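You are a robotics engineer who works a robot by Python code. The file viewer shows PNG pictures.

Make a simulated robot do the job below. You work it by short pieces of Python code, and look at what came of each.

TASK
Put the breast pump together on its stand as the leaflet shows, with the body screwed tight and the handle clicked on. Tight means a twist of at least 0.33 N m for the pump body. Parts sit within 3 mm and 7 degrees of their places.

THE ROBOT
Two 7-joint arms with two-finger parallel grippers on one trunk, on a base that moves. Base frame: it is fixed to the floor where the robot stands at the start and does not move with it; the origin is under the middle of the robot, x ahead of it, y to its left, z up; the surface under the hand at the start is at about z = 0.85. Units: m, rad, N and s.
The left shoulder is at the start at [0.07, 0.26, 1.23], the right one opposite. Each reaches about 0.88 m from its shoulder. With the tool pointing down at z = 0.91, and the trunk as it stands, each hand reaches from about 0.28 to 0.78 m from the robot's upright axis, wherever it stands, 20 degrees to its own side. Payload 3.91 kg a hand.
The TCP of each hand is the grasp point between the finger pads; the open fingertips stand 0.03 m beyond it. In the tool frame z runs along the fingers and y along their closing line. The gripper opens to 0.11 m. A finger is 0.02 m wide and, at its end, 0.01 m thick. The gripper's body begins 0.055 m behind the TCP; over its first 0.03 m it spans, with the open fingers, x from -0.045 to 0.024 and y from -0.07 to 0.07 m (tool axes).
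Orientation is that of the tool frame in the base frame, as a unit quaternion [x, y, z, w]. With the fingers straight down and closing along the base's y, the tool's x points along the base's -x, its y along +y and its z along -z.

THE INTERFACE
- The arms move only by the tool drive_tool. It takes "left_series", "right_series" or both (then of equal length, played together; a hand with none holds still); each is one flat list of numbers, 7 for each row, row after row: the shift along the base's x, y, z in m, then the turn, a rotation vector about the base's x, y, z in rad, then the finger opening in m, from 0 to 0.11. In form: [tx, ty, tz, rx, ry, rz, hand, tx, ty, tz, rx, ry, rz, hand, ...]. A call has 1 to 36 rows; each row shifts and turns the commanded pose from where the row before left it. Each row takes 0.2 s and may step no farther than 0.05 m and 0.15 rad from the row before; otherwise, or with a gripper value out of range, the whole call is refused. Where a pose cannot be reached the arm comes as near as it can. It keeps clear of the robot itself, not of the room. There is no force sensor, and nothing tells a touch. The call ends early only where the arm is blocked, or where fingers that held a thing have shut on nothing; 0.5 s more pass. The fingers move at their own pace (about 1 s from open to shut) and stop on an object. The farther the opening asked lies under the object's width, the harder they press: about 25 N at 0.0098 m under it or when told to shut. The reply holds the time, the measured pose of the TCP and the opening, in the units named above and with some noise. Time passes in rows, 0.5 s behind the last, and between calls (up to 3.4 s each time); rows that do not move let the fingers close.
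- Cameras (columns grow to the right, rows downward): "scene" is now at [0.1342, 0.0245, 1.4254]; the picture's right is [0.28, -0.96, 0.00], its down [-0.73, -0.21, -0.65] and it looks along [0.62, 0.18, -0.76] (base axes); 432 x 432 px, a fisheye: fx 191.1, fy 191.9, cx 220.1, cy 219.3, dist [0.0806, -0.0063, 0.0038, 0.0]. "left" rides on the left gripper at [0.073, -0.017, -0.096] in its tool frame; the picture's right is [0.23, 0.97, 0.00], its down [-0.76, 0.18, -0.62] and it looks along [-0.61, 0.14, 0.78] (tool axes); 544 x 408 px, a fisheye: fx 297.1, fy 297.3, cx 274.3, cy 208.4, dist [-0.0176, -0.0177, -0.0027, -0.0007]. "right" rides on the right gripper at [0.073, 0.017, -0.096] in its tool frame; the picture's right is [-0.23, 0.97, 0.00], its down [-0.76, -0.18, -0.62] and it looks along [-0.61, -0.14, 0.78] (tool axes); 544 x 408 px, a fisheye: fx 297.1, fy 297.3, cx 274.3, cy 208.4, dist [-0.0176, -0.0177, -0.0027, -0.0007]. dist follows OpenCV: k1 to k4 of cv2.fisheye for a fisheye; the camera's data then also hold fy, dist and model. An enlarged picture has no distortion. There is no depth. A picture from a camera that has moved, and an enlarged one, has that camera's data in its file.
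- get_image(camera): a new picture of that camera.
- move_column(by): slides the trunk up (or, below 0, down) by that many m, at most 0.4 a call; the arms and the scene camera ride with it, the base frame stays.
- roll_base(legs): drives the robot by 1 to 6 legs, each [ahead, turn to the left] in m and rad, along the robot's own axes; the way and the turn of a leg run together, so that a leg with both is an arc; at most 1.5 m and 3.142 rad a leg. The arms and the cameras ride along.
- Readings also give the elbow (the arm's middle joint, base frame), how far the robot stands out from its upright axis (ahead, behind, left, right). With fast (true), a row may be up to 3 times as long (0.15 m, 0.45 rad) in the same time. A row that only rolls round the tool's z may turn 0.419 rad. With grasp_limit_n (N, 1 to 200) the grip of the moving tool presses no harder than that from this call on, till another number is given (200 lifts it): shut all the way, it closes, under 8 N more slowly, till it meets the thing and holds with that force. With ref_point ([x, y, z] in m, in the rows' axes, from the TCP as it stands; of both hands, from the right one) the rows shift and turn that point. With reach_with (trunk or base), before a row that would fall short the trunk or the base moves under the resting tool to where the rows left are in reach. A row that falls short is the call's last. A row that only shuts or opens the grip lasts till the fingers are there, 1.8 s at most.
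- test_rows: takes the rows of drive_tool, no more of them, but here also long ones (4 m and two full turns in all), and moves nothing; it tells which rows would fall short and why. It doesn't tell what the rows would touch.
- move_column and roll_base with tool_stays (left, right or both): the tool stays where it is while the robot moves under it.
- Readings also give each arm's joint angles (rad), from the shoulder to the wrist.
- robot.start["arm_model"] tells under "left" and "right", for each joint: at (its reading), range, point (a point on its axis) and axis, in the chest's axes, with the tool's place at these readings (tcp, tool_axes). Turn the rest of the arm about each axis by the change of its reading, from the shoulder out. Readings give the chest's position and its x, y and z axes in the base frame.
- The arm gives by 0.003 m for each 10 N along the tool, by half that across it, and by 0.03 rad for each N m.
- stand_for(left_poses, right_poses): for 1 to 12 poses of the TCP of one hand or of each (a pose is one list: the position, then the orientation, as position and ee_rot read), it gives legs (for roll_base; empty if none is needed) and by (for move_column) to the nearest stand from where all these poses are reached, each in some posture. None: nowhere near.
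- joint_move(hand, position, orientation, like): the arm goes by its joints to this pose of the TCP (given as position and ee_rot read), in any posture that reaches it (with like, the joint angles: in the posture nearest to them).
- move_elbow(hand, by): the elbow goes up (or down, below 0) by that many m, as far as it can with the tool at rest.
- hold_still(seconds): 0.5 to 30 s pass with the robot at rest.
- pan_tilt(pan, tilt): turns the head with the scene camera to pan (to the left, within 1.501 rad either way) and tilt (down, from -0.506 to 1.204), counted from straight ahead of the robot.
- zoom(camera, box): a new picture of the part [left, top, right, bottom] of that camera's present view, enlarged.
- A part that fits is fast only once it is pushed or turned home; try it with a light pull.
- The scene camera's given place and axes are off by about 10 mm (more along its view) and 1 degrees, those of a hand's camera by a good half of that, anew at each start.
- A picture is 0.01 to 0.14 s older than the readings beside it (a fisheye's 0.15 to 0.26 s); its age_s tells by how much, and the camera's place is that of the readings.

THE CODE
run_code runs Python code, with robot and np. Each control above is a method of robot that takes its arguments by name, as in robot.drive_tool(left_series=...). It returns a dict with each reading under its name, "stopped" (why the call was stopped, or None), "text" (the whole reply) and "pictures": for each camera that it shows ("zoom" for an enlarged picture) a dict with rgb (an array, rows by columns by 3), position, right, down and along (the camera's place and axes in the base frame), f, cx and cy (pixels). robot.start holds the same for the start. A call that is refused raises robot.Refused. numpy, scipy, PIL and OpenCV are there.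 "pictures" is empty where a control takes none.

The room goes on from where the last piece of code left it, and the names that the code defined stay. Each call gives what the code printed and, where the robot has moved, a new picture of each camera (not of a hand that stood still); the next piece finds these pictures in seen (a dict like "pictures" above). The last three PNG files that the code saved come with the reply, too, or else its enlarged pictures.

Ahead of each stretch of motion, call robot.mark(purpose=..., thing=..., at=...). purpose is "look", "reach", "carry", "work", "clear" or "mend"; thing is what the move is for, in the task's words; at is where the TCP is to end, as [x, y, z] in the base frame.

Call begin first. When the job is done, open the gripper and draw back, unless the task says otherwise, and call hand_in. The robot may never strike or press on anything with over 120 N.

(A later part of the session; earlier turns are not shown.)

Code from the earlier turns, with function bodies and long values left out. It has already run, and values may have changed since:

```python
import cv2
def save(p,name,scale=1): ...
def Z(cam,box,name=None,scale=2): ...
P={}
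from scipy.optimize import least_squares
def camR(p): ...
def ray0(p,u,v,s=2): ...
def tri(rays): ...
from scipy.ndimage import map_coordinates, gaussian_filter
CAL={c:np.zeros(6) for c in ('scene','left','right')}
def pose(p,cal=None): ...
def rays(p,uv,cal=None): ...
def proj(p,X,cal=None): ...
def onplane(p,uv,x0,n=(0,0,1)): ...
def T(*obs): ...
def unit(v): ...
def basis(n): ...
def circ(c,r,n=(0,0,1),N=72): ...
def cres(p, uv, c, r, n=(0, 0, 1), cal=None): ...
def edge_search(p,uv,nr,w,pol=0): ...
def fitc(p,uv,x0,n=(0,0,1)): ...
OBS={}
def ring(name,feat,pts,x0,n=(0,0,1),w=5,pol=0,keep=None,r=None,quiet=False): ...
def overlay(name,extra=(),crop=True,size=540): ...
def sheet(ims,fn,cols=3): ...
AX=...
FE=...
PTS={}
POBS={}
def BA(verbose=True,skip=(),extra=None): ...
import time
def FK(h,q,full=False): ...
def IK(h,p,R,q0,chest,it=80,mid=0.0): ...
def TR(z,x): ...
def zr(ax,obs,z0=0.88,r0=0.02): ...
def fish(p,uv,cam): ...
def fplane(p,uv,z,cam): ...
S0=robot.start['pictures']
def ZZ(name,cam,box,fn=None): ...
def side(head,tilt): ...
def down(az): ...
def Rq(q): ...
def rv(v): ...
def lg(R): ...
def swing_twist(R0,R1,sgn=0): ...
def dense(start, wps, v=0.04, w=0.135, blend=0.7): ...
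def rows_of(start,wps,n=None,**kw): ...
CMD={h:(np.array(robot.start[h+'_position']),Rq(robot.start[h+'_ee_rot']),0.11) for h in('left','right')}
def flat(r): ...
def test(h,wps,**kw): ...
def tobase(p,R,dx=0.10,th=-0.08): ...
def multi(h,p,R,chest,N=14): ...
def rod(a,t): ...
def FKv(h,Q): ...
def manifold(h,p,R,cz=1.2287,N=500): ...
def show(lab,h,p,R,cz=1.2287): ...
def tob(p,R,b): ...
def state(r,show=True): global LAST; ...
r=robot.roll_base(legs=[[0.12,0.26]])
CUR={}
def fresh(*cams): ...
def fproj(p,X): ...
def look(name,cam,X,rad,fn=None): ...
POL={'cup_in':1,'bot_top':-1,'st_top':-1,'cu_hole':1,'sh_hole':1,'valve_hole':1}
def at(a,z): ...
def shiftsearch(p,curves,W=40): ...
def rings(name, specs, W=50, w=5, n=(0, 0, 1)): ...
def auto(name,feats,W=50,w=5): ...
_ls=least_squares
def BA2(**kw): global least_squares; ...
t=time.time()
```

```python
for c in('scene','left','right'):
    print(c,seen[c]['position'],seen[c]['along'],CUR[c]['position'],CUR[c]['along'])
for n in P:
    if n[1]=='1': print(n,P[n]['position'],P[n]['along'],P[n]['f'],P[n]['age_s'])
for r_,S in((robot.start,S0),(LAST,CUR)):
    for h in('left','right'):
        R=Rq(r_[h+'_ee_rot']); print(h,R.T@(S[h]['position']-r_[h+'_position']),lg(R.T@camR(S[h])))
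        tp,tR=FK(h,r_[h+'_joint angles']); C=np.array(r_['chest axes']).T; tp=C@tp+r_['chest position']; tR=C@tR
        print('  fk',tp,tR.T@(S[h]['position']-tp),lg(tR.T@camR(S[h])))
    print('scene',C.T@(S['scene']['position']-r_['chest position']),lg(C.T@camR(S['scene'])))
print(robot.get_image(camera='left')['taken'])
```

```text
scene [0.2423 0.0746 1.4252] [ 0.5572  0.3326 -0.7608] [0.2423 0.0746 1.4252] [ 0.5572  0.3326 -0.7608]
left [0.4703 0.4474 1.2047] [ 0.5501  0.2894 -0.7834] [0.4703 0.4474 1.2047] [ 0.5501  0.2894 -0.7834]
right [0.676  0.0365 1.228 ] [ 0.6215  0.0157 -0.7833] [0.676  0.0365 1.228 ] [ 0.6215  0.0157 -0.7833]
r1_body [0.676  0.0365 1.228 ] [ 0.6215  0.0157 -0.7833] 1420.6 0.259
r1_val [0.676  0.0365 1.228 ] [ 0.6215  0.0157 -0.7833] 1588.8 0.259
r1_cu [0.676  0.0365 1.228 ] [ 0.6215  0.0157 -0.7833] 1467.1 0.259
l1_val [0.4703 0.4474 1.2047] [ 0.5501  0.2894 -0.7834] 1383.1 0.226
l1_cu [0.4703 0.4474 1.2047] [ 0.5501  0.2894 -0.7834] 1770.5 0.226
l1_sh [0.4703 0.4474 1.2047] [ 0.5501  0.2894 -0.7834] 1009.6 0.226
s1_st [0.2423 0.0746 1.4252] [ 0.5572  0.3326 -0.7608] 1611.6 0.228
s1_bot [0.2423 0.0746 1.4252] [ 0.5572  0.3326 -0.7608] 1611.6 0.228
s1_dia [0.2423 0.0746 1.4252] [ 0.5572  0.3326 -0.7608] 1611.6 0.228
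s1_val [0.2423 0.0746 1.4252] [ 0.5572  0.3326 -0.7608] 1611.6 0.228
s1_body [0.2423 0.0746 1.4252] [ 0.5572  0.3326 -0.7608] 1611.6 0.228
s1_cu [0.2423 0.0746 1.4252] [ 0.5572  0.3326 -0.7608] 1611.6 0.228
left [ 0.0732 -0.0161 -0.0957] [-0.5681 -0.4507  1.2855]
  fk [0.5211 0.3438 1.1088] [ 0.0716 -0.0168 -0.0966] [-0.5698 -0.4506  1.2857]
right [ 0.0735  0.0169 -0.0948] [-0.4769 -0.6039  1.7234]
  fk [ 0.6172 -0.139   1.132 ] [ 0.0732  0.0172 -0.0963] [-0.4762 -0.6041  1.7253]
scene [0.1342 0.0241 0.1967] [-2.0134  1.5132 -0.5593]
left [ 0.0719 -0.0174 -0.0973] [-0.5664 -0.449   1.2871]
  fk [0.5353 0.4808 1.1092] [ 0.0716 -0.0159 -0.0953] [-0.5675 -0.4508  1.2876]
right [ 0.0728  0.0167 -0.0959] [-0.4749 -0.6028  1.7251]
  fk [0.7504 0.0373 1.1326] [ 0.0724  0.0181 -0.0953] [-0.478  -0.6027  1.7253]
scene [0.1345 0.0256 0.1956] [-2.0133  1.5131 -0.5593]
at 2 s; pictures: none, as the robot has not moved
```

```python
def settle(s=0.5,show=True): state(robot.hold_still(seconds=s),show); fresh()
old={n:P[n]['rgb'].copy() for n in P if n[1]=='1'}
settle(0.8)
for c in CUR: print(c,CUR[c]['position'],CUR[c]['along'])
for k in [k for k in OBS if k[0][1]=='1']: del OBS[k]
POBS['pin']=POBS['pin'][:2]
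look('r1_body','right',at('body',0.91),0.05,'b.png'); auto('r1_body',['cup_out'])
look('r1_val','right',at('val',0.88),0.03); auto('r1_val',['valve','valve_hole'])
look('r1_cu','right',at('cu',0.87),0.04); auto('r1_cu',['cu_rim','cu_hole'])
look('l1_val','left',at('val',0.88),0.03); auto('l1_val',['valve','valve_hole'])
look('l1_cu','left',at('cu',0.87),0.04); auto('l1_cu',['cu_rim','cu_hole'],w=7)
look('l1_sh','left',at('sh',0.88),0.045); auto('l1_sh',['sh_hole'])
for a,z,fs in[('st',0.86,['st_top']),('bot',0.92,['bot_top']),('dia',0.87,['dia_out','dia_in']),('val',0.87,['valve','valve_hole']),('body',0.91,['cup_out']),('cu',0.87,['cu_hole','cu_rim'])]:
    look('s1_'+a,'scene',at(a,z),0.04); auto('s1_'+a,fs,24,4)
BA2()
```

```text
stopped: None t 2.5 chest [0.1171, 0.0156, 1.2288]
left [0.5338 0.4798 1.1101] err mm [-1.7 -2.5  2.8] rot err [ 0.0022 -0.0017  0.    ] open 0.1096 q [ 2.14  0.73 -2.01  1.74 -1.46  0.41  2.51] el [0.31 0.57 1.38]
right [0.749  0.0369 1.1339] err mm [-1.6 -2.1  1.8] rot err [-0.002  -0.0003 -0.002 ] open 0.1099 q [ 2.05  0.11 -2.    1.11 -1.46  0.59  2.5 ] el [ 0.59 -0.14  1.39]
scene [0.2403 0.0721 1.4255] [ 0.5583  0.3339 -0.7595]
left [0.4683 0.4464 1.2054] [ 0.5511  0.2907 -0.7822]
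right [0.6754 0.0348 1.2289] [ 0.6224  0.0165 -0.7825]
r1_body cup_out d mm [-1.2 -3.5 -0. ] dr 0.19 71
r1_val valve d mm [-2.1 -2.6 -0. ] dr 0.16 72
r1_val valve_hole d mm [-2.2 -2.5 -0. ] dr 0.05 72
r1_cu cu_rim d mm [-1.1 -2.1  0. ] dr 0.17 67
r1_cu cu_hole d mm [-1.3 -1.5  0. ] dr 0.07 72
l1_val valve d mm [-1.8 -3.6 -0. ] dr 0.22 70
l1_val valve_hole d mm [-1.9 -3.6 -0. ] dr 0.04 72
l1_cu cu_rim d mm [-1.1 -3.9  0. ] dr 0.14 65
l1_cu cu_hole d mm [-1.  -3.8  0. ] dr 0.06 72
l1_sh sh_hole d mm [-2.2 -3.1  0. ] dr 0.08 72
s1_st st_top d mm [-0.7 -3.3 -0. ] dr 0.01 71
s1_bot bot_top d mm [-1.6 -3.5  0. ] dr 0.07 68
s1_dia dia_out d mm [-1.7 -2.9 -0. ] dr 0.12 72
s1_dia dia_in d mm [-1.7 -3.   0. ] dr 0.08 72
s1_val valve d mm [-0.9 -3.  -0. ] dr 0.17 72
s1_val valve_hole d mm [-0.9 -3.  -0. ] dr -0.01 72
s1_body cup_out d mm [-0.2 -3.5 -0. ] dr 0.11 70
s1_cu cu_hole d mm [-0.1 -2.6  0. ] dr -0.18 72
s1_cu cu_rim d mm [-0.3 -2.8  0. ] dr 0.05 69
('s_handle', 'bot_bot') 1.90 2.19
('l_bot2', 'bot_bot') -0.88 1.45
('r_handle', 'bot_bot') -3.44 5.23
('r_stand', 'st_top') -0.39 1.14
('l_bottle', 'st_top') 1.50 6.76
('s_dia', 'dia_out') 0.28 1.01
('l_dia', 'dia_out') 0.60 0.83
('s_dia', 'dia_in') 0.23 0.94
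('r_handle', 'valve') 0.33 1.26
('r_handle', 'valve_hole') -0.31 1.36
('l_cush', 'cu_rim') 0.61 1.68
('l_cush', 'cu_hole') -0.44 2.71
('s_shield', 'sh_rim') -1.15 1.46
('l_shield', 'sh_rim') -2.50 2.64
('s_shield', 'sh_hole') -0.78 3.46
('r_body', 'cup_out') 0.64 1.18
('r1_val', 'valve') 0.28 1.15
('r1_cu', 'cu_rim') 0.79 1.64
('l1_cu', 'cu_rim') 1.15 0.89
('l1_cu', 'cu_hole') 0.13 0.90
('l1_sh', 'sh_hole') 0.35 2.02
('s1_st', 'st_top') 0.00 2.43
('s1_dia', 'dia_out') 0.28 0.98
('s1_dia', 'dia_in') 0.18 0.88
('s1_val', 'valve_hole') -0.17 0.86
('s1_body', 'cup_out') -0.04 0.98
('s1_cu', 'cu_hole') -0.87 1.00
cost 330.54014507178766
scene [ 0.011  -0.015   0.0015 -0.0104 -0.0078 -0.0182] [0.0023 0.0021 0.0027 0.0005 0.0024 0.0029]
left [ 0.0035  0.0026  0.0013 -0.0037  0.0052 -0.019 ] [0.002  0.0019 0.0031 0.0006 0.0024 0.0029]
right [ 0.0115  0.0007  0.002  -0.0052  0.0137  0.0004] [0.0035 0.0025 0.0037 0.0008 0.0023 0.0029]
body [0.76   0.0996] [0.0036 0.0035] cup_out z0.9419 r0.0213
bot [0.5293 0.1124] [0.0026 0.0028] bot_bot z0.8615 r0.0261 bot_top z0.9571 r0.0208
cu [0.7398 0.2845] [0.0034 0.003 ] cu_hole z0.9077 r0.0064 cu_rim z0.8607 r0.0368
dia [0.5261 0.1943] [0.0025 0.0025] dia_in z0.8800 r0.0170 dia_out z0.8800 r0.0212
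sh [0.5689 0.3075] [0.0026 0.0024] sh_hole z0.9206 r0.0086 sh_rim z0.8614 r0.0365
st [ 0.6053 -0.0998] [0.0032 0.0038] st_base z0.8598 r0.0424 st_top z0.8846 r0.0290
val [0.6421 0.224 ] [0.003  0.0028] valve z0.8819 r0.0204 valve_hole z0.8919 r0.0056
pin [0.7582 0.0677 0.95  ] [0.0037 0.0037 0.0038]
diapin [0.5261 0.1942 0.8972] [0.0025 0.0025 0.0039]
lf1 [ 0.8156 -0.0701  0.9638] [0.0047 0.0043 0.0043]
lf2 [0.8317 0.168  0.9668] [0.0041 0.0037 0.0038]
lf3 [0.8972 0.1636 1.0793] [0.0044 0.0039 0.0034]
lf4 [ 0.8419 -0.012   0.9981] [0.0046 0.0042 0.0039]
at 3 s; pictures: scene, b.png
```

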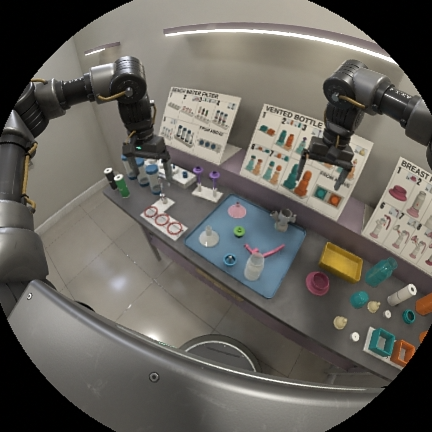

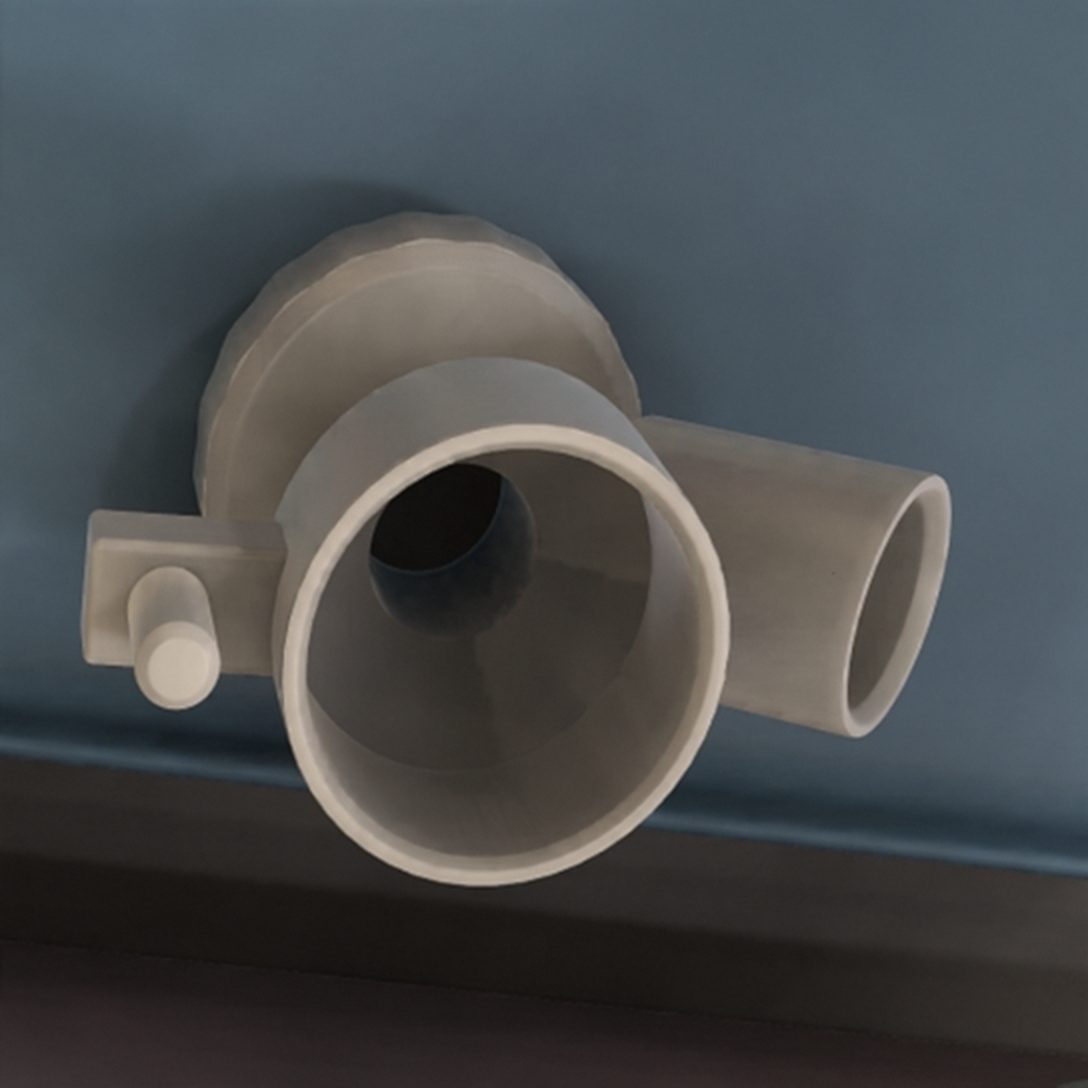

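```python
def calm(tol=0.00015,maxn=6,first=0.5,show=True):
    fresh(); a={c:np.array(CUR[c]['position']) for c in CUR}
    for i in range(maxn):
        settle(first if i==0 else 0.5,False); b={c:np.array(CUR[c]['position']) for c in CUR}
        d=max(np.abs(a[c]-b[c]).max() for c in a); a=b
        if show: print('calm',LAST['time_s'],b['scene'],round(d*1e3,2))
        if d<=tol: break
    state(LAST,show)
calm(first=1.5)
def station1():
    for k in [k for k in OBS if k[0][1]=='1']: del OBS[k]
    look('r1_body','right',at('body',0.91),0.055,'b.png'); auto('r1_body',['cup_out'])
    look('r1_val','right',at('val',0.88),0.03); auto('r1_val',['valve','valve_hole'])
    look('r1_cu','right',at('cu',0.87),0.04); auto('r1_cu',['cu_rim','cu_hole'])
    look('l1_val','left',at('val',0.88),0.03); auto('l1_val',['valve','valve_hole'])
    look('l1_cu','left',at('cu',0.87),0.04); auto('l1_cu',['cu_rim','cu_hole'],w=7)
    look('l1_sh','left',at('sh',0.88),0.045); auto('l1_sh',['sh_hole'])
    for a,z,fs in[('st',0.86,['st_top']),('bot',0.92,['bot_top']),('dia',0.87,['dia_out','dia_in']),('val',0.87,['valve','valve_hole']),('body',0.91,['cup_out']),('cu',0.87,['cu_hole','cu_rim'])]:
        look('s1_'+a,'scene',at(a,z),0.04); auto('s1_'+a,fs,24,4)
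station1(); BA2()
```

```text
calm 4.0 [0.2407 0.0727 1.4254] 0.6
calm 4.5 [0.2407 0.0726 1.4254] 0.1
stopped: None t 4.5 chest [0.1174, 0.016, 1.2288]
left [0.5342 0.4801 1.1098] err mm [-1.3 -2.2  2.5] rot err [ 0.0022 -0.0017  0.    ] open 0.1096 q [ 2.14  0.73 -2.01  1.74 -1.46  0.41  2.51] el [0.31 0.57 1.38]
right [0.7493 0.0373 1.1336] err mm [-1.3 -1.7  1.5] rot err [-0.0022  0.0017 -0.002 ] open 0.1099 q [ 2.05  0.11 -2.    1.12 -1.46  0.59  2.5 ] el [ 0.59 -0.14  1.39]
r1_body cup_out d mm [ 0.5  0.6 -0. ] dr -0.06 71
r1_val valve d mm [0.8 0.5 0. ] dr -0.01 72
r1_val valve_hole d mm [0.8 0.5 0. ] dr 0.00 72
r1_cu cu_rim d mm [ 0.6  0.2 -0. ] dr -0.07 67
r1_cu cu_hole d mm [ 0.4  0.  -0. ] dr -0.01 72
l1_val valve d mm [0.1 1.3 0. ] dr 0.07 72
l1_val valve_hole d mm [0.1 1.3 0. ] dr -0.01 72
l1_cu cu_rim d mm [-0.2  1.1 -0. ] dr 0.01 65
l1_cu cu_hole d mm [-0.3  1.2 -0. ] dr -0.01 72
l1_sh sh_hole d mm [ 0.   1.4 -0. ] dr 0.00 72
s1_st st_top d mm [0.9 1.1 0. ] dr 0.01 71
s1_bot bot_top d mm [ 0.3  0.7 -0. ] dr -0.03 67
s1_dia dia_out d mm [0.1 0.8 0. ] dr 0.05 72
s1_dia dia_in d mm [0.1 0.7 0. ] dr 0.02 72
s1_val valve d mm [0.3 0.4 0. ] dr 0.02 72
s1_val valve_hole d mm [0.4 0.4 0. ] dr -0.07 72
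s1_body cup_out d mm [ 0.3  0.9 -0. ] dr -0.02 70
s1_cu cu_hole d mm [-0.1  0.2 -0. ] dr -0.26 72
s1_cu cu_rim d mm [-0.3  0.4 -0. ] dr -0.05 68
('s_handle', 'bot_top') -0.38 0.82
('s_handle', 'bot_bot') 3.14 1.64
('l_bot2', 'bot_bot') -1.45 1.07
('r_handle', 'bot_bot') -1.56 5.14
('r_stand', 'st_top') -0.65 1.04
('l_bottle', 'st_top') 1.48 7.50
('s_dia', 'dia_out') 0.23 1.11
('l_dia', 'dia_out') 0.69 0.91
('s_dia', 'dia_in') 0.21 1.05
('r_handle', 'valve') 0.14 1.26
('r_handle', 'valve_hole') -0.35 1.35
('l_cush', 'cu_rim') 0.74 2.04
('l_cush', 'cu_hole') -0.31 3.53
('r_handle', 'cu_hole') -0.80 0.93
('s_shield', 'sh_rim') -1.87 1.62
('l_shield', 'sh_rim') -3.78 3.49
('s_shield', 'sh_hole') -0.75 4.20
('r_body', 'cup_out') 0.41 1.03
('r1_val', 'valve') 0.10 1.08
('r1_cu', 'cu_rim') -0.16 1.33
('l1_cu', 'cu_rim') 1.24 1.62
('l1_sh', 'sh_hole') 0.26 1.96
('s1_st', 'st_top') -0.15 3.12
('s1_dia', 'dia_out') 0.32 0.91
('s1_val', 'valve_hole') -0.28 0.83
('s1_body', 'cup_out') -0.10 1.00
cost 351.6236727987287
scene [ 0.0098 -0.015  -0.001  -0.0126 -0.0045 -0.0179] [0.0023 0.0022 0.0027 0.0006 0.0024 0.0029]
left [ 0.0046  0.0021  0.0024 -0.0031  0.0027 -0.02  ] [0.002  0.0021 0.0032 0.0006 0.0024 0.0029]
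right [ 0.01    0.0017  0.0019 -0.0046  0.0088 -0.0001] [0.0035 0.0027 0.0038 0.0008 0.0023 0.0029]
body [0.7622 0.098 ] [0.0038 0.0036] cup_out z0.9392 r0.0215
bot [0.5295 0.1114] [0.0027 0.0028] bot_bot z0.8586 r0.0261 bot_top z0.9549 r0.0210
cu [0.7421 0.2841] [0.0036 0.003 ] cu_hole z0.9040 r0.0065 cu_rim z0.8566 r0.0371
dia [0.5264 0.1936] [0.0026 0.0025] dia_in z0.8771 r0.0171 dia_out z0.8771 r0.0214
sh [0.5698 0.3075] [0.0028 0.0024] sh_hole z0.9173 r0.0087 sh_rim z0.8578 r0.0369
st [ 0.6056 -0.1029] [0.0034 0.0038] st_base z0.8570 r0.0427 st_top z0.8823 r0.0293
val [0.6435 0.2234] [0.0031 0.0028] valve z0.8785 r0.0205 valve_hole z0.8886 r0.0056
pin [0.7602 0.0659 0.9474] [0.0038 0.0037 0.0039]
diapin [0.5265 0.1936 0.8944] [0.0026 0.0025 0.004 ]
lf1 [ 0.8181 -0.0731  0.9615] [0.0049 0.0043 0.0044]
lf2 [0.8345 0.1667 0.964 ] [0.0042 0.0037 0.0039]
lf3 [0.9004 0.1624 1.0774] [0.0046 0.004  0.0035]
lf4 [ 0.8445 -0.0144  0.996 ] [0.0047 0.0042 0.004 ]
at 5 s; pictures: scene, b.png
```

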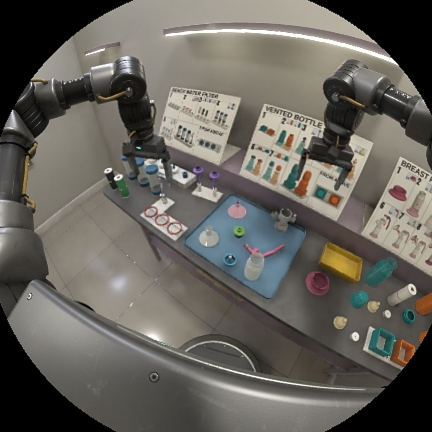

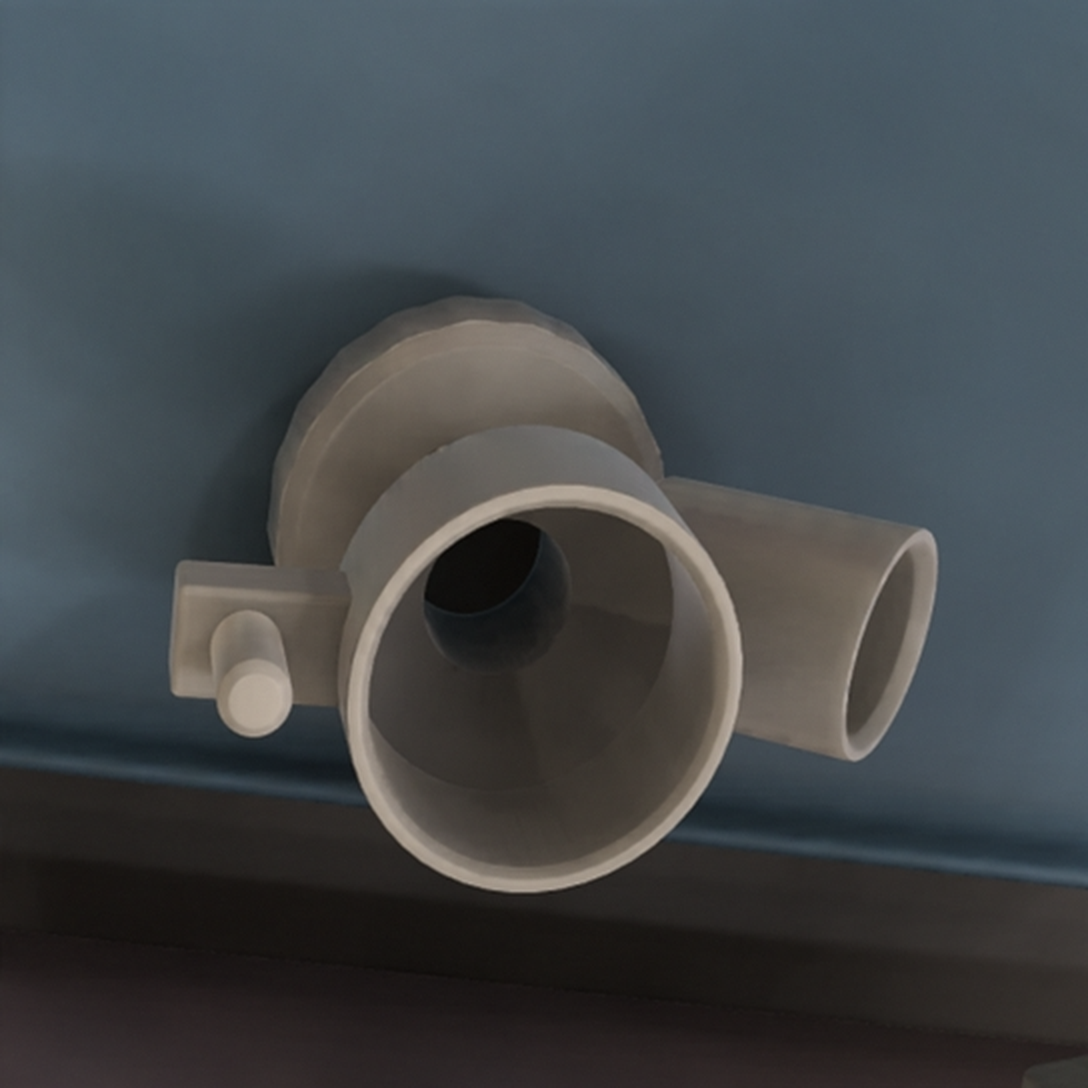

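```python
STN={}
def stkey(p): return (p['cam'],)+tuple(np.round(p['position'],4))+tuple(np.round(p['along'],3))
def pose(p,cal=None):
    if '_R' not in p: p['_R']=camR(p)
    if '_k' not in p: p['_k']=stkey(p)
    c=CAL[p['cam']]+STN.get(p['_k'],0)
    R=p['_R']; return np.array(p['position'])+R@c[:3], R@cv2.Rodrigues(c[3:])[0]
def GN(blocks,it=10,verbose=False):
    # blocks: (label, fun, [arrays], robust)
    arrs={}; 
    for b in blocks:
        for a in b[2]: arrs[id(a)]=a
    off={};n=0
    for k,a in arrs.items(): off[k]=n; n+=len(a)
    for k in range(it):
        H=np.zeros((n,n)); g=np.zeros(n); cost=0
        for lab,fun,aa,rob in blocks:
            r0=fun(); J=[];ix=[]
            for a in aa:
                for i in range(len(a)):
                    a[i]+=2e-6; J.append((fun()-r0)/2e-6); a[i]-=2e-6; ix.append(off[id(a)]+i)
            J=np.array(J).T; w=1/(1+(r0/1.5)**2) if (rob and k>=3) else np.ones(len(r0))
            H[np.ix_(ix,ix)]+=J.T@(J*w[:,None]); g[ix]+=J.T@(w*r0); cost+=(w*r0**2).sum()
        d=-np.linalg.solve(H+np.eye(n)*1e1,g)
        for kk,a in arrs.items(): a+=d[off[kk]:off[kk]+len(a)]
        if verbose: print(k,round(cost,1),np.abs(d).max())
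        if k>3 and np.abs(d).max()<3e-5: break
    sd=np.sqrt(np.diag(np.linalg.inv(H+np.eye(n)*1e1)))
    return {kk:sd[off[kk]:off[kk]+len(a)] for kk,a in arrs.items()},cost
XB=[]
SS=np.array([.0003]*3+[.0008]*3)
def BA(verbose=True,ss=None):
    ss=SS if ss is None else ss
    ks=[k for k in OBS if k[1] in FE]; F={f:np.array(FE[f][1:],float) for f in FE}
    for a in AX: AX[a]=np.array(AX[a],float)
    for c in CAL: CAL[c]=np.array(CAL[c])
    for q in PTS: PTS[q]=np.array(PTS[q])
    B=[]; used=set()
    def st(p):
        pose(p); used.add(p['_k']); return STN.setdefault(p['_k'],np.zeros(6))
    for k in ks:
        def fun(k=k):
            a=AX[FE[k[1]][0]]; z,r=F[k[1]]; res=cres(P[k[0]],OBS[k][::2],[a[0],a[1],z],r); return (res-0.7*res.mean())/2.0
        B.append((k,fun,[CAL[P[k[0]]['cam']],st(P[k[0]]),AX[FE[k[1]][0]],F[k[1]]],True))
    for q in POBS:
        for n,u,v in POBS[q]: B.append(((n,q),lambda n=n,u=u,v=v,q=q:(proj(P[n],PTS[q])[0]-[u,v])/1.5,[CAL[P[n]['cam']],st(P[n]),PTS[q]],True))
    for c in CAL: B.append((c,lambda c=c:CAL[c]/([.006,.006,.010,.012,.012,.012] if c=='scene' else [.003,.003,.005,.006,.006,.006]),[CAL[c]],False))
    for k in used: B.append(('st',lambda k=k:STN[k]/ss,[STN[k]],False))
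    sd,cost=GN(B+XB)
    for f in F: FE[f][1:]=list(F[f])
    if verbose:
        print('cost',cost,[(b[0],round(float(np.sqrt((b[1]()**2).mean())),1)) for b in B+XB if b[3] and np.sqrt((b[1]()**2).mean())>0.7])
        for c in CAL: print(c,(CAL[c]*1e3).round(1),(sd[id(CAL[c])]*1e3).round(1))
        for k in sorted(used):
            if np.abs(STN[k]/ss).max()>1.5 or verbose>1: print('  ',k[0],np.array(k[1:4]),(STN[k]*1e3).round(1))
        for a in AX:
            if id(AX[a]) in sd: print(a,AX[a],sd[id(AX[a])],' '.join('%s z%.4f r%.4f'%(k,*F[k]) for k in F if FE[k][0]==a and id(F[k]) in sd))
        for q in PTS:
            if not q.startswith('lf'): print(q,PTS[q])
POBS['pin']=POBS['pin'][:2]+[('r1_body',253,703)]
BA(2,np.array([.001]*3+[.002]*3))
```

```text
cost 76.38724938694858 [(('r_body', 'pin'), 1.5), (('r1_body', 'pin'), 0.9)]
scene [ 5.6 -5.8 -4.5 -8.9  7.8 -9.8] [2.2 2.1 3.1 1.7 2.6 2.9]
left [-1.2  0.5  1.2 -1.2 -2.4 -0.2] [1.9 2.  3.2 1.6 2.5 2.8]
right [ 1.6 -1.7  0.7 -0.3  4.   5.1] [2.4 2.3 3.5 1.7 2.5 2.8]
   left [0.4496 0.3272 1.2055] [ 0.3 -0.5  0.2  0.4 -1.   1.2]
   left [0.4686 0.4468 1.2051] [-0.4  0.6 -0.2 -0.6  0.7 -1.2]
   right [ 0.5439 -0.1219  1.2283] [-0.3  0.5  0.3  0.4  0.3  0.3]
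   right [0.6758 0.0352 1.2287] [ 0.5 -0.7 -0.3 -0.4  0.1  0.2]
   scene [0.1342 0.0245 1.4254] [ 0.3  0.2 -0.3 -0.1 -0.1 -0. ]
   scene [0.2407 0.0726 1.4254] [-0.2 -0.3  0.3 -0.1  0.3 -0.3]
body [0.7578 0.0894] [0.0034 0.0023] cup_out z0.9365 r0.0215
bot [0.5232 0.106 ] [0.0025 0.002 ] bot_top z0.9524 r0.0210 bot_bot z0.8549 r0.0260
st [ 0.5998 -0.1107] [0.003  0.0027] st_base z0.8517 r0.0432 st_top z0.8769 r0.0296
dia [0.5216 0.1883] [0.0024 0.0019] dia_out z0.8740 r0.0215 dia_in z0.8741 r0.0171
val [0.6395 0.2161] [0.0028 0.002 ] valve z0.8762 r0.0206 valve_hole z0.8863 r0.0056
cu [0.7386 0.2754] [0.0032 0.0022] cu_rim z0.8549 r0.0370 cu_hole z0.9025 r0.0065
sh [0.5673 0.3014] [0.0025 0.0019] sh_rim z0.8546 r0.0367 sh_hole z0.9156 r0.0087
pin [0.7568 0.0573 0.9443]
diapin [0.5217 0.1882 0.8915]
at 5 s; pictures: none, as the robot has not moved
```

```python
SS=np.array([.0006]*3+[.0015]*3)
for h in CMD: CMD[h]=(np.array(LAST[h+'_position']),Rq(LAST[h+'_ee_rot']),0.11)
def hd(a): a=np.radians(a); return np.array([np.cos(a),np.sin(a),0])
for H in(-35,-45,-55):
    test('left',[([0.47,0.25,1.04],side(H+20,50),0.09,1),(at('st',0.93)-0.12*hd(H),side(H,12),0.09),(at('st',0.905),None,None)])
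test('right',[(at('bot',1.02),down(270),0.08),(at('bot',0.93),None,None),(at('bot',0.99),None,None),(at('st',0.99),down(260),None),(at('st',0.93),None,None),(at('st',1.05),None,None),(at('val',1.05),down(290),None),(at('val',0.907),None,None),(at('val',1.05),None,None),(at('st',1.05),down(290),None),(at('body',1.05),down(87),None,-1),(at('body',0.945),None,None)])
```

```text
16 left hand would fall short: row 9, 10, 11, 12, 13, 14, 15, 16 (row 9: joint 3, 4 at its end (1 is at the shoulder); short by 0.012 m and 0.157 rad; another posture of the arm reaches the last pose; with reach_with the robot looks for a place from which the rows are in reach)
16 left hand would fall short: row 10, 11, 12, 13, 14, 15 (row 10: joint 3, 4 at its end (1 is at the shoulder); short by 0.018 m and 0.297 rad; another posture of the arm reaches the last pose; with reach_with the robot looks for a place from which the rows are in reach)
16 left hand would fall short: row 11, 12, 13 (row 11: joint 3, 4 at its end (1 is at the shoulder); short by 0.019 m and 0.279 rad; another posture of the arm reaches the last pose; with reach_with the robot looks for a place from which the rows are in reach)
28 every row is in reach
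at 5 s; pictures: scene
```

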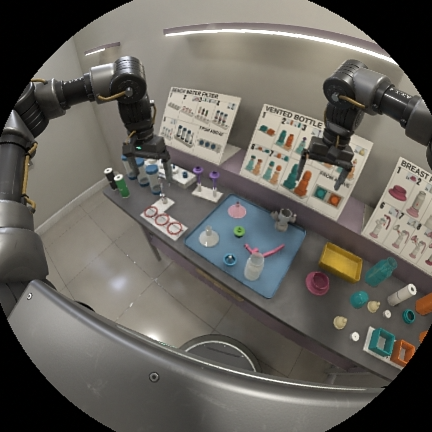

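```python
def apply(h,rows):
    p,R,o=CMD[h]
    for r in rows: p=p+r[:3]; R=rv(r[3:6])@R; o=r[6]
    CMD[h]=(p,R,o)
def send(left=None,right=None,show=True,**kw):
    rr={h:np.round(np.array(r,float),6) for h,r in(('left',left),('right',right)) if r is not None}
    n=len(next(iter(rr.values()))); m=int(np.ceil(n/np.ceil(n/36)))
    for i in range(0,n,m):
        r=robot.drive_tool(**{h+'_series':flat(x[i:i+m]) for h,x in rr.items()},**kw)
        for h,x in rr.items(): apply(h,x[i:i+m])
        if r['stopped']: print(r['text']); break
    state(r,show); return r
def go(left=None,right=None,show=True,lim=None,**kw):
    W={h:w for h,w in(('left',left),('right',right)) if w is not None}
    n=max(len(rows_of(CMD[h],w,**kw)) for h,w in W.items())
    return send(**{h:rows_of(CMD[h],w,n=n,**kw) for h,w in W.items()},show=show,**({'grasp_limit_n':lim} if lim else {}))
def mark(purpose,thing,p): robot.mark(purpose=purpose,thing=thing,at=[round(float(x),4) for x in p])
mark('reach','bottle',at('bot',0.93))
r=go(right=[(at('bot',1.04)+[0.02,0,0],down(270),0.08),(at('bot',1.0),None,None)]); print(r['text'])
calm()
look('r2_bot','right',at('bot',0.93),0.05,'a.png'); auto('r2_bot',['bot_top'],70)
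look('r2_dia','right',at('dia',0.875),0.03); 
look('r2_val','right',at('val',0.88),0.03); 
look('r2_handle','right',[0.625,0.11,0.86],0.08,'b.png')
```

```text
stopped: None t 7.6 chest [0.117, 0.0161, 1.2283]
left [0.5338 0.4801 1.1098] err mm [-0.4  0.   0. ] rot err [0. 0. 0.] open 0.1096 q [ 2.15  0.73 -2.01  1.74 -1.46  0.41  2.51] el [0.31 0.57 1.38]
right [0.5227 0.1037 1.0001] err mm [-0.5 -2.3  0.1] rot err [ 0.0014 -0.0042  0.    ] open 0.0798 q [ 1.99 -0.   -1.98  1.98 -1.04  0.23  2.22] el [ 0.58 -0.11  1.37]
time_s: 7.6
left_position: [0.5338, 0.4801, 1.1098]
left_ee_rot: [-0.128, 0.992, 0.0, 0.001]
left_opening: 0.1096
left_joint angles: [2.147, 0.726, -2.012, 1.74, -1.463, 0.407, 2.513]
left_elbow: [0.3099, 0.5735, 1.3844]
right_position: [0.5227, 0.1037, 1.0001]
right_ee_rot: [-0.707, 0.707, -0.001, 0.002]
right_opening: 0.0798
right_joint angles: [1.993, -0.002, -1.976, 1.979, -1.038, 0.232, 2.215]
right_elbow: [0.5808, -0.1055, 1.3723]
right joints allow a turn about the tool's z of: [0.873, -5.236]
trunk travel left (down, up): [-0.74, 0.2]
robot x, y, heading: [0.1187, 0.0127, 0.257]
stands out: [0.575, 0.284, 0.571, 0.325]
chest position: [0.117, 0.0161, 1.2283]
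chest axes: [[0.9672, 0.2542, 0.0], [-0.2542, 0.9672, -0.0003], [-0.0001, 0.0003, 1.0]]
head pan, tilt: [0.281, 0.862]
calm 8.1 [0.2404 0.0726 1.425 ] 0.3
calm 8.6 [0.2405 0.0726 1.425 ] 0.1
stopped: None t 8.6 chest [0.1172, 0.016, 1.2283]
left [0.534  0.4801 1.1098] err mm [-0.2  0.   0. ] rot err [0. 0. 0.] open 0.1096 q [ 2.15  0.73 -2.01  1.74 -1.46  0.41  2.51] el [0.31 0.57 1.38]
right [0.5231 0.1039 1.    ] err mm [-0.1 -2.1 -0. ] rot err [ 0.0014 -0.0014  0.    ] open 0.0798 q [ 1.99 -0.   -1.98  1.98 -1.04  0.23  2.22] el [ 0.58 -0.1   1.37]
r2_bot bot_top d mm [2.5 1.9 0. ] dr 0.16 69
at 9 s; pictures: scene, right, a.png, b.png
```

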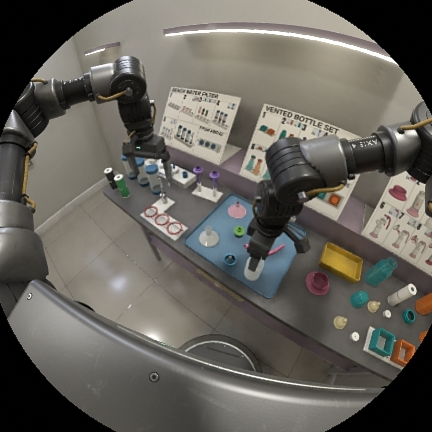

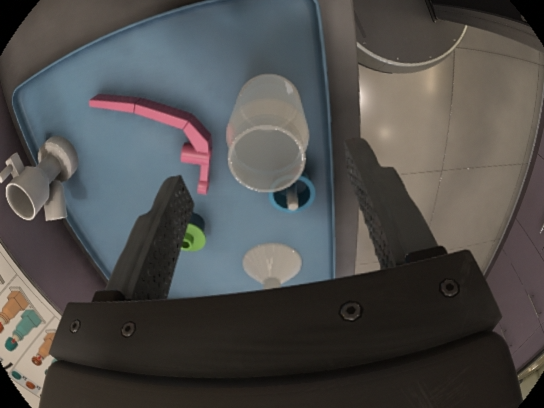

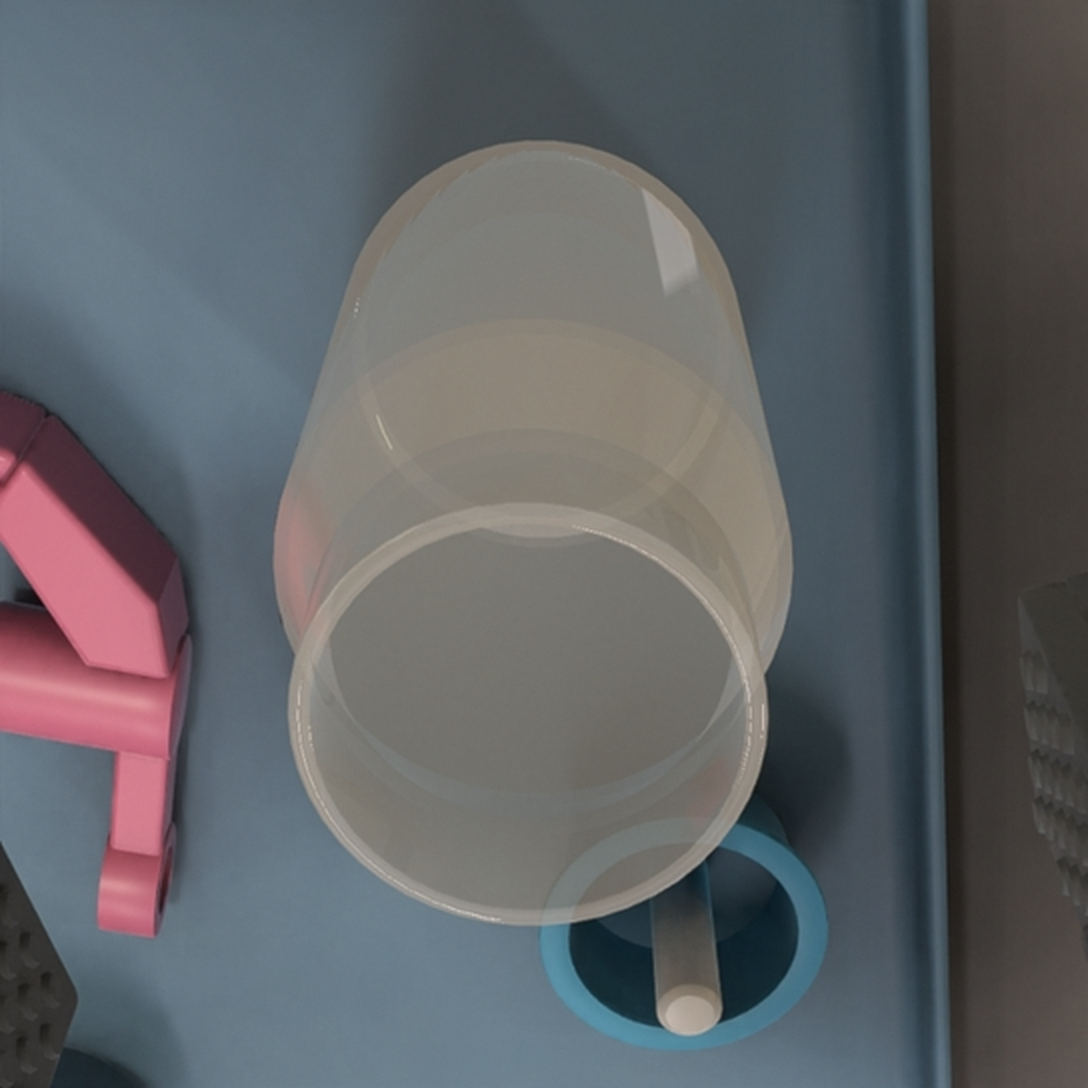

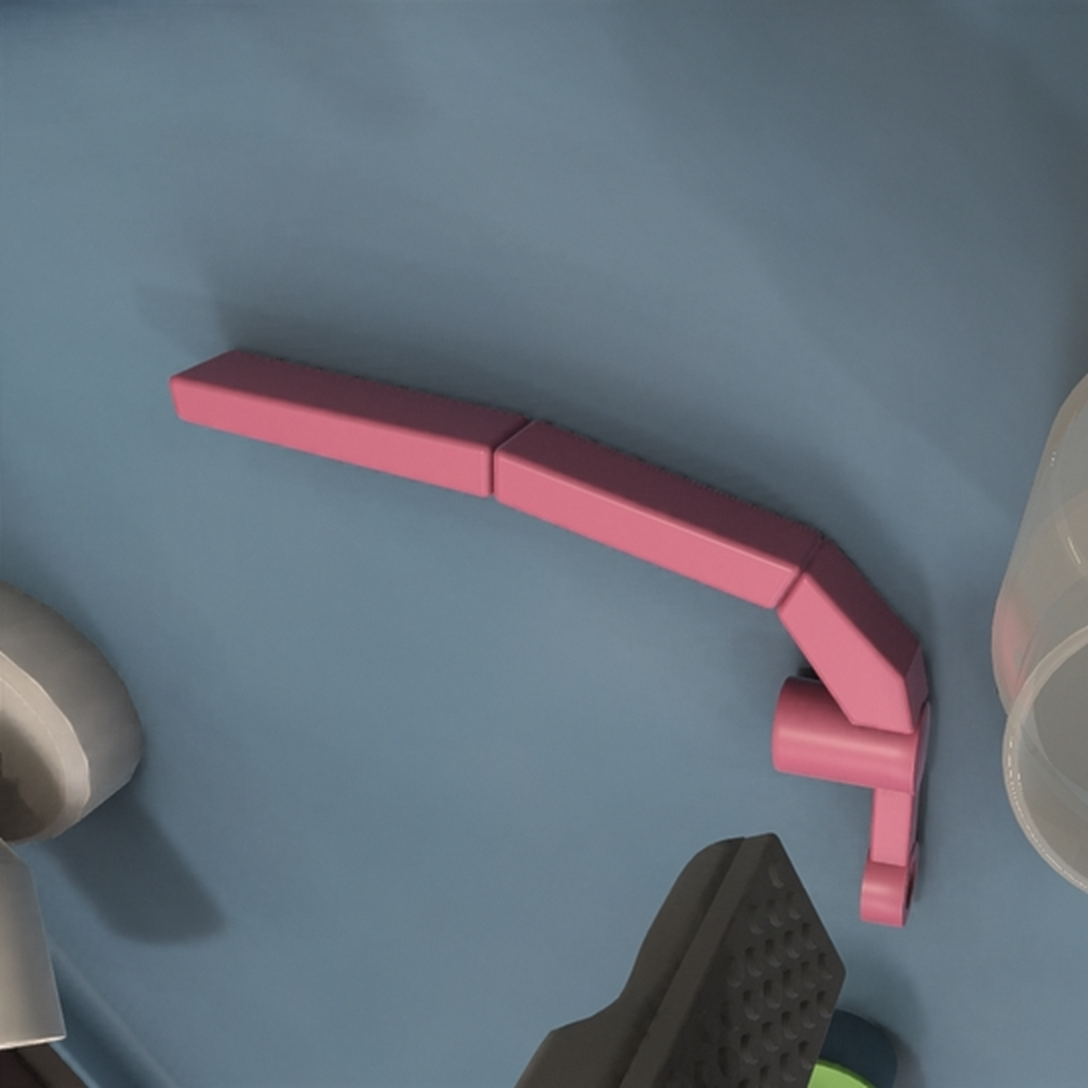

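```python
ring('r2_bot','bot_bot',[(362,265),(430,178),(540,140),(660,180),(730,270)],0.854,keep=lambda u,v:v<265)
ring('r2_bot','dia_out',[(540,935),(590,1020),(690,1050),(790,1010),(828,930),(790,850)],0.874,keep=lambda u,v:v>935-(u-540)*0.42)
ring('r2_bot','dia_in',[(570,940),(620,1010),(750,1008),(798,930),(760,862)],0.874,keep=lambda u,v:v>945-(u-540)*0.42 and not 645<u<730)
POBS['diapin'].append(('r2_bot',689,1015))
look('r2_body','right',at('body',0.93),0.035); auto('r2_body',['cup_out'],80)
BA(2)
def chk():
    for h in('left','right'):
        R=Rq(LAST[h+'_ee_rot']); print(h,R.T@(CUR[h]['position']-LAST[h+'_position']),lg(R.T@camR(CUR[h])))
chk()
sheet([overlay(n) for n in('r2_bot','r2_body')],'a.png',2)
for H in(-40,-50):
  for mid in([([0.55,0.2,1.06],side(-60,45),0.09,1)],[([0.56,0.25,1.08],side(-40,60),0.09,1),([0.53,0.05,1.0],side(-60,20),0.09)]):
    test('left',mid+[(at('st',0.92)-0.10*hd(H),side(H,12),0.09),(at('st',0.905),None,None)])
```

```text
r2_bot bot_bot c [0.5257 0.1079 0.854 ] r 0.0264 n 26 rms 0.18
r2_bot dia_out c [0.5238 0.1904 0.874 ] r 0.0216 n 48 rms 0.26
r2_bot dia_in c [0.5238 0.1903 0.874 ] r 0.0172 n 40 rms 0.12
r2_body cup_out d mm [3.3 1.9 0. ] dr 0.05 71
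cost 87.12826653000664 [(('l_shield', 'sh_rim'), 0.7), (('r_body', 'pin'), 1.5), (('r1_body', 'pin'), 0.9), (('s_dia', 'diapin'), 0.9)]
scene [  5.2  -7.   -2.9  -9.2   6.9 -10.7] [1.1 1.8 2.2 1.3 1.9 2.1]
left [-0.9  0.7  1.3 -1.  -1.7 -1.2] [1.2 1.8 2.2 1.3 1.8 2.1]
right [ 3.7 -2.   0.7 -0.4  4.2  4.4] [0.6 1.6 2.1 1.1 1.8 2. ]
   left [0.4496 0.3272 1.2055] [ 0.5 -0.3  0.2  0.6 -0.8  1.2]
   left [0.4686 0.4468 1.2051] [-0.5  0.4 -0.2 -0.7  0.7 -1.3]
   right [0.5056 0.0313 1.0954] [ 0.1 -0.2  0.2 -0.  -1.   0. ]
   right [ 0.5439 -0.1219  1.2283] [-0.2  0.6  0.2  0.2  0.7  0.2]
   right [0.6758 0.0352 1.2287] [ 0.2 -0.5 -0.4 -0.1  0.6  0.1]
   scene [0.1342 0.0245 1.4254] [ 0.1  0.1 -0.2 -0.1 -0.1 -0. ]
   scene [0.2407 0.0726 1.4254] [-0.  -0.2  0.2 -0.   0.2 -0.1]
body [0.7573 0.0912] [0.0009 0.0009] cup_out z0.9374 r0.0215
bot [0.5234 0.1073] [0.0007 0.0007] bot_top z0.9534 r0.0209 bot_bot z0.8562 r0.0260
st [ 0.6    -0.1085] [0.0007 0.0007] st_base z0.8530 r0.0430 st_top z0.8781 r0.0295
dia [0.5217 0.1894] [0.0008 0.0008] dia_out z0.8752 r0.0214 dia_in z0.8752 r0.0171
val [0.6392 0.2172] [0.0009 0.0009] valve z0.8773 r0.0205 valve_hole z0.8874 r0.0056
cu [0.738  0.2765] [0.0011 0.0011] cu_rim z0.8560 r0.0369 cu_hole z0.9035 r0.0064
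sh [0.5672 0.3022] [0.001 0.001] sh_rim z0.8557 r0.0366 sh_hole z0.9166 r0.0086
pin [0.7563 0.0591 0.9451]
diapin [0.5217 0.1895 0.8931]
left [ 0.0717 -0.0156 -0.0954] [-0.5655 -0.4483  1.2884]
right [ 0.0725  0.0174 -0.0955] [-0.477  -0.6037  1.723 ]
17 left hand would fall short: row 15, 16, 17 (row 15: the arm would meet the other arm; short by 0.082 m and 0.192 rad; another posture of the arm reaches the last pose; with reach_with the robot looks for a place from which the rows are in reach)
17 left hand would fall short: row 15, 16, 17 (row 15: the arm would meet the other arm; short by 0.097 m and 0.244 rad; another posture of the arm reaches the last pose; with reach_with the robot looks for a place from which the rows are in reach)
17 left hand would fall short: row 15, 16, 17 (row 15: the arm would meet the other arm; short by 0.061 m and 0.122 rad; the last pose is in reach with the trunk moved by 0.05 m; with reach_with the robot looks for a place from which the rows are in reach)
17 left hand would fall short: row 15, 16, 17 (row 15: the arm would meet the other arm; short by 0.085 m and 0.227 rad; the last pose is in reach with the trunk moved by 0.05 m; with reach_with the robot looks for a place from which the rows are in reach)
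at 9 s; pictures: scene, a.png
```

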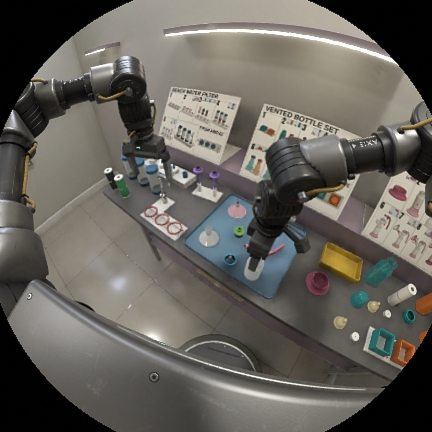

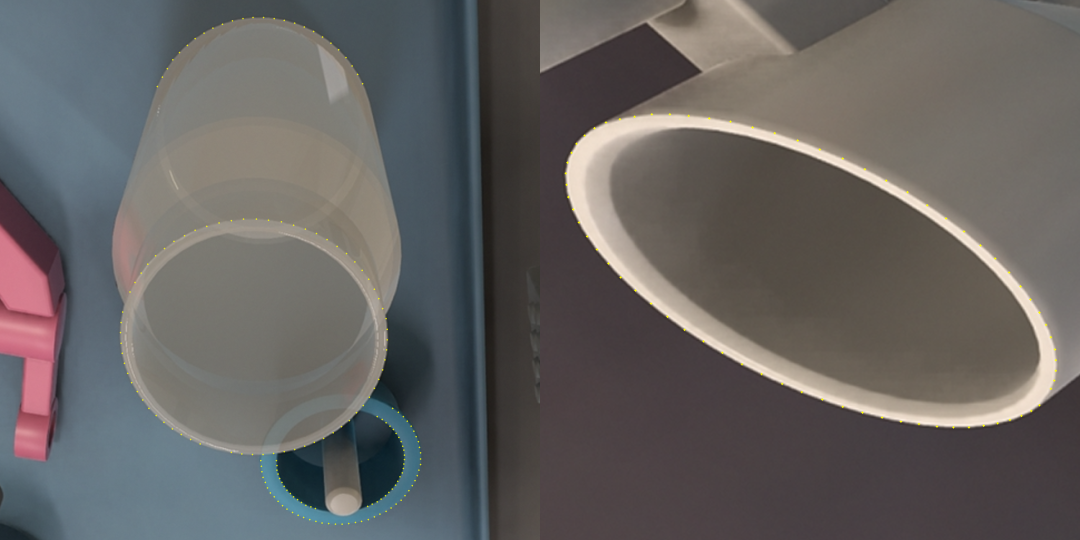

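```python
def mount(h):
    a=np.radians(13.2)*(1 if h=='right' else -1); t=np.radians(38.53)
    r_=np.array([-np.sin(a),np.cos(a),0]); al=np.array([-np.sin(t)*np.cos(a),-np.sin(t)*np.sin(a),np.cos(t)])
    return np.array([0.075*np.cos(a),0.075*np.sin(a),-0.096]),np.array([r_,np.cross(al,r_),al]).T
def tool(h,p=None):
    p=p or CUR[h]; m,M=mount(h); R=camR(p)@M.T; return np.array(p['position'])-R@m,R
def sync(*hs,rot=True):
    for h in hs:
        p,R=tool(h); print('sync',h,((p-CMD[h][0])*1e3).round(1),lg(R@CMD[h][1].T).round(4)); CMD[h]=(p,R if rot else CMD[h][1],CMD[h][2])
def dev(*hs):
    for h in hs or ('left','right'):
        p,R=tool(h); print('dev',h,p,((p-CMD[h][0])*1e3).round(1),lg(R@CMD[h][1].T).round(4),'open',LAST[h+'_opening'])
def grip(h,o,lim=None,n=1,show=False):
    r=send(**{h:[[0,0,0,0,0,0,o]]*n},show=show,**({'grasp_limit_n':lim} if lim else {})); print(h,'opening',r[h+'_opening']); return r
sync('left','right')
go(right=[(at('bot',0.985),down(270),None),(at('bot',0.925),None,None)],v=0.025,show=False)
grip('right',0,20); settle(show=False); dev('right')
look('r3_bot','right',at('bot',0.95),0.03,'a.png'); o=rings('r3_bot',[('x',at('bot',0.9534),0.0209,-1)],70,7)
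look('s3_bot','scene',at('bot',0.90),0.06,'b.png')
```

```text
sync left [ 0.5  1.7 -0.7] [-0.0006  0.0021 -0.0016]
sync right [-0.3 -1.5 -0.4] [ 0.0014 -0.0029  0.0012]
right opening 0.0514
dev right [0.5237 0.108  0.9238] [ 0.2  0.7 -1.2] [-0.0046  0.0057  0.0003] open 0.0513
r3_bot x d mm [ 1.3 -0.4  0. ] dr 0.13 46
at 12 s; pictures: scene, right, a.png, b.png
```

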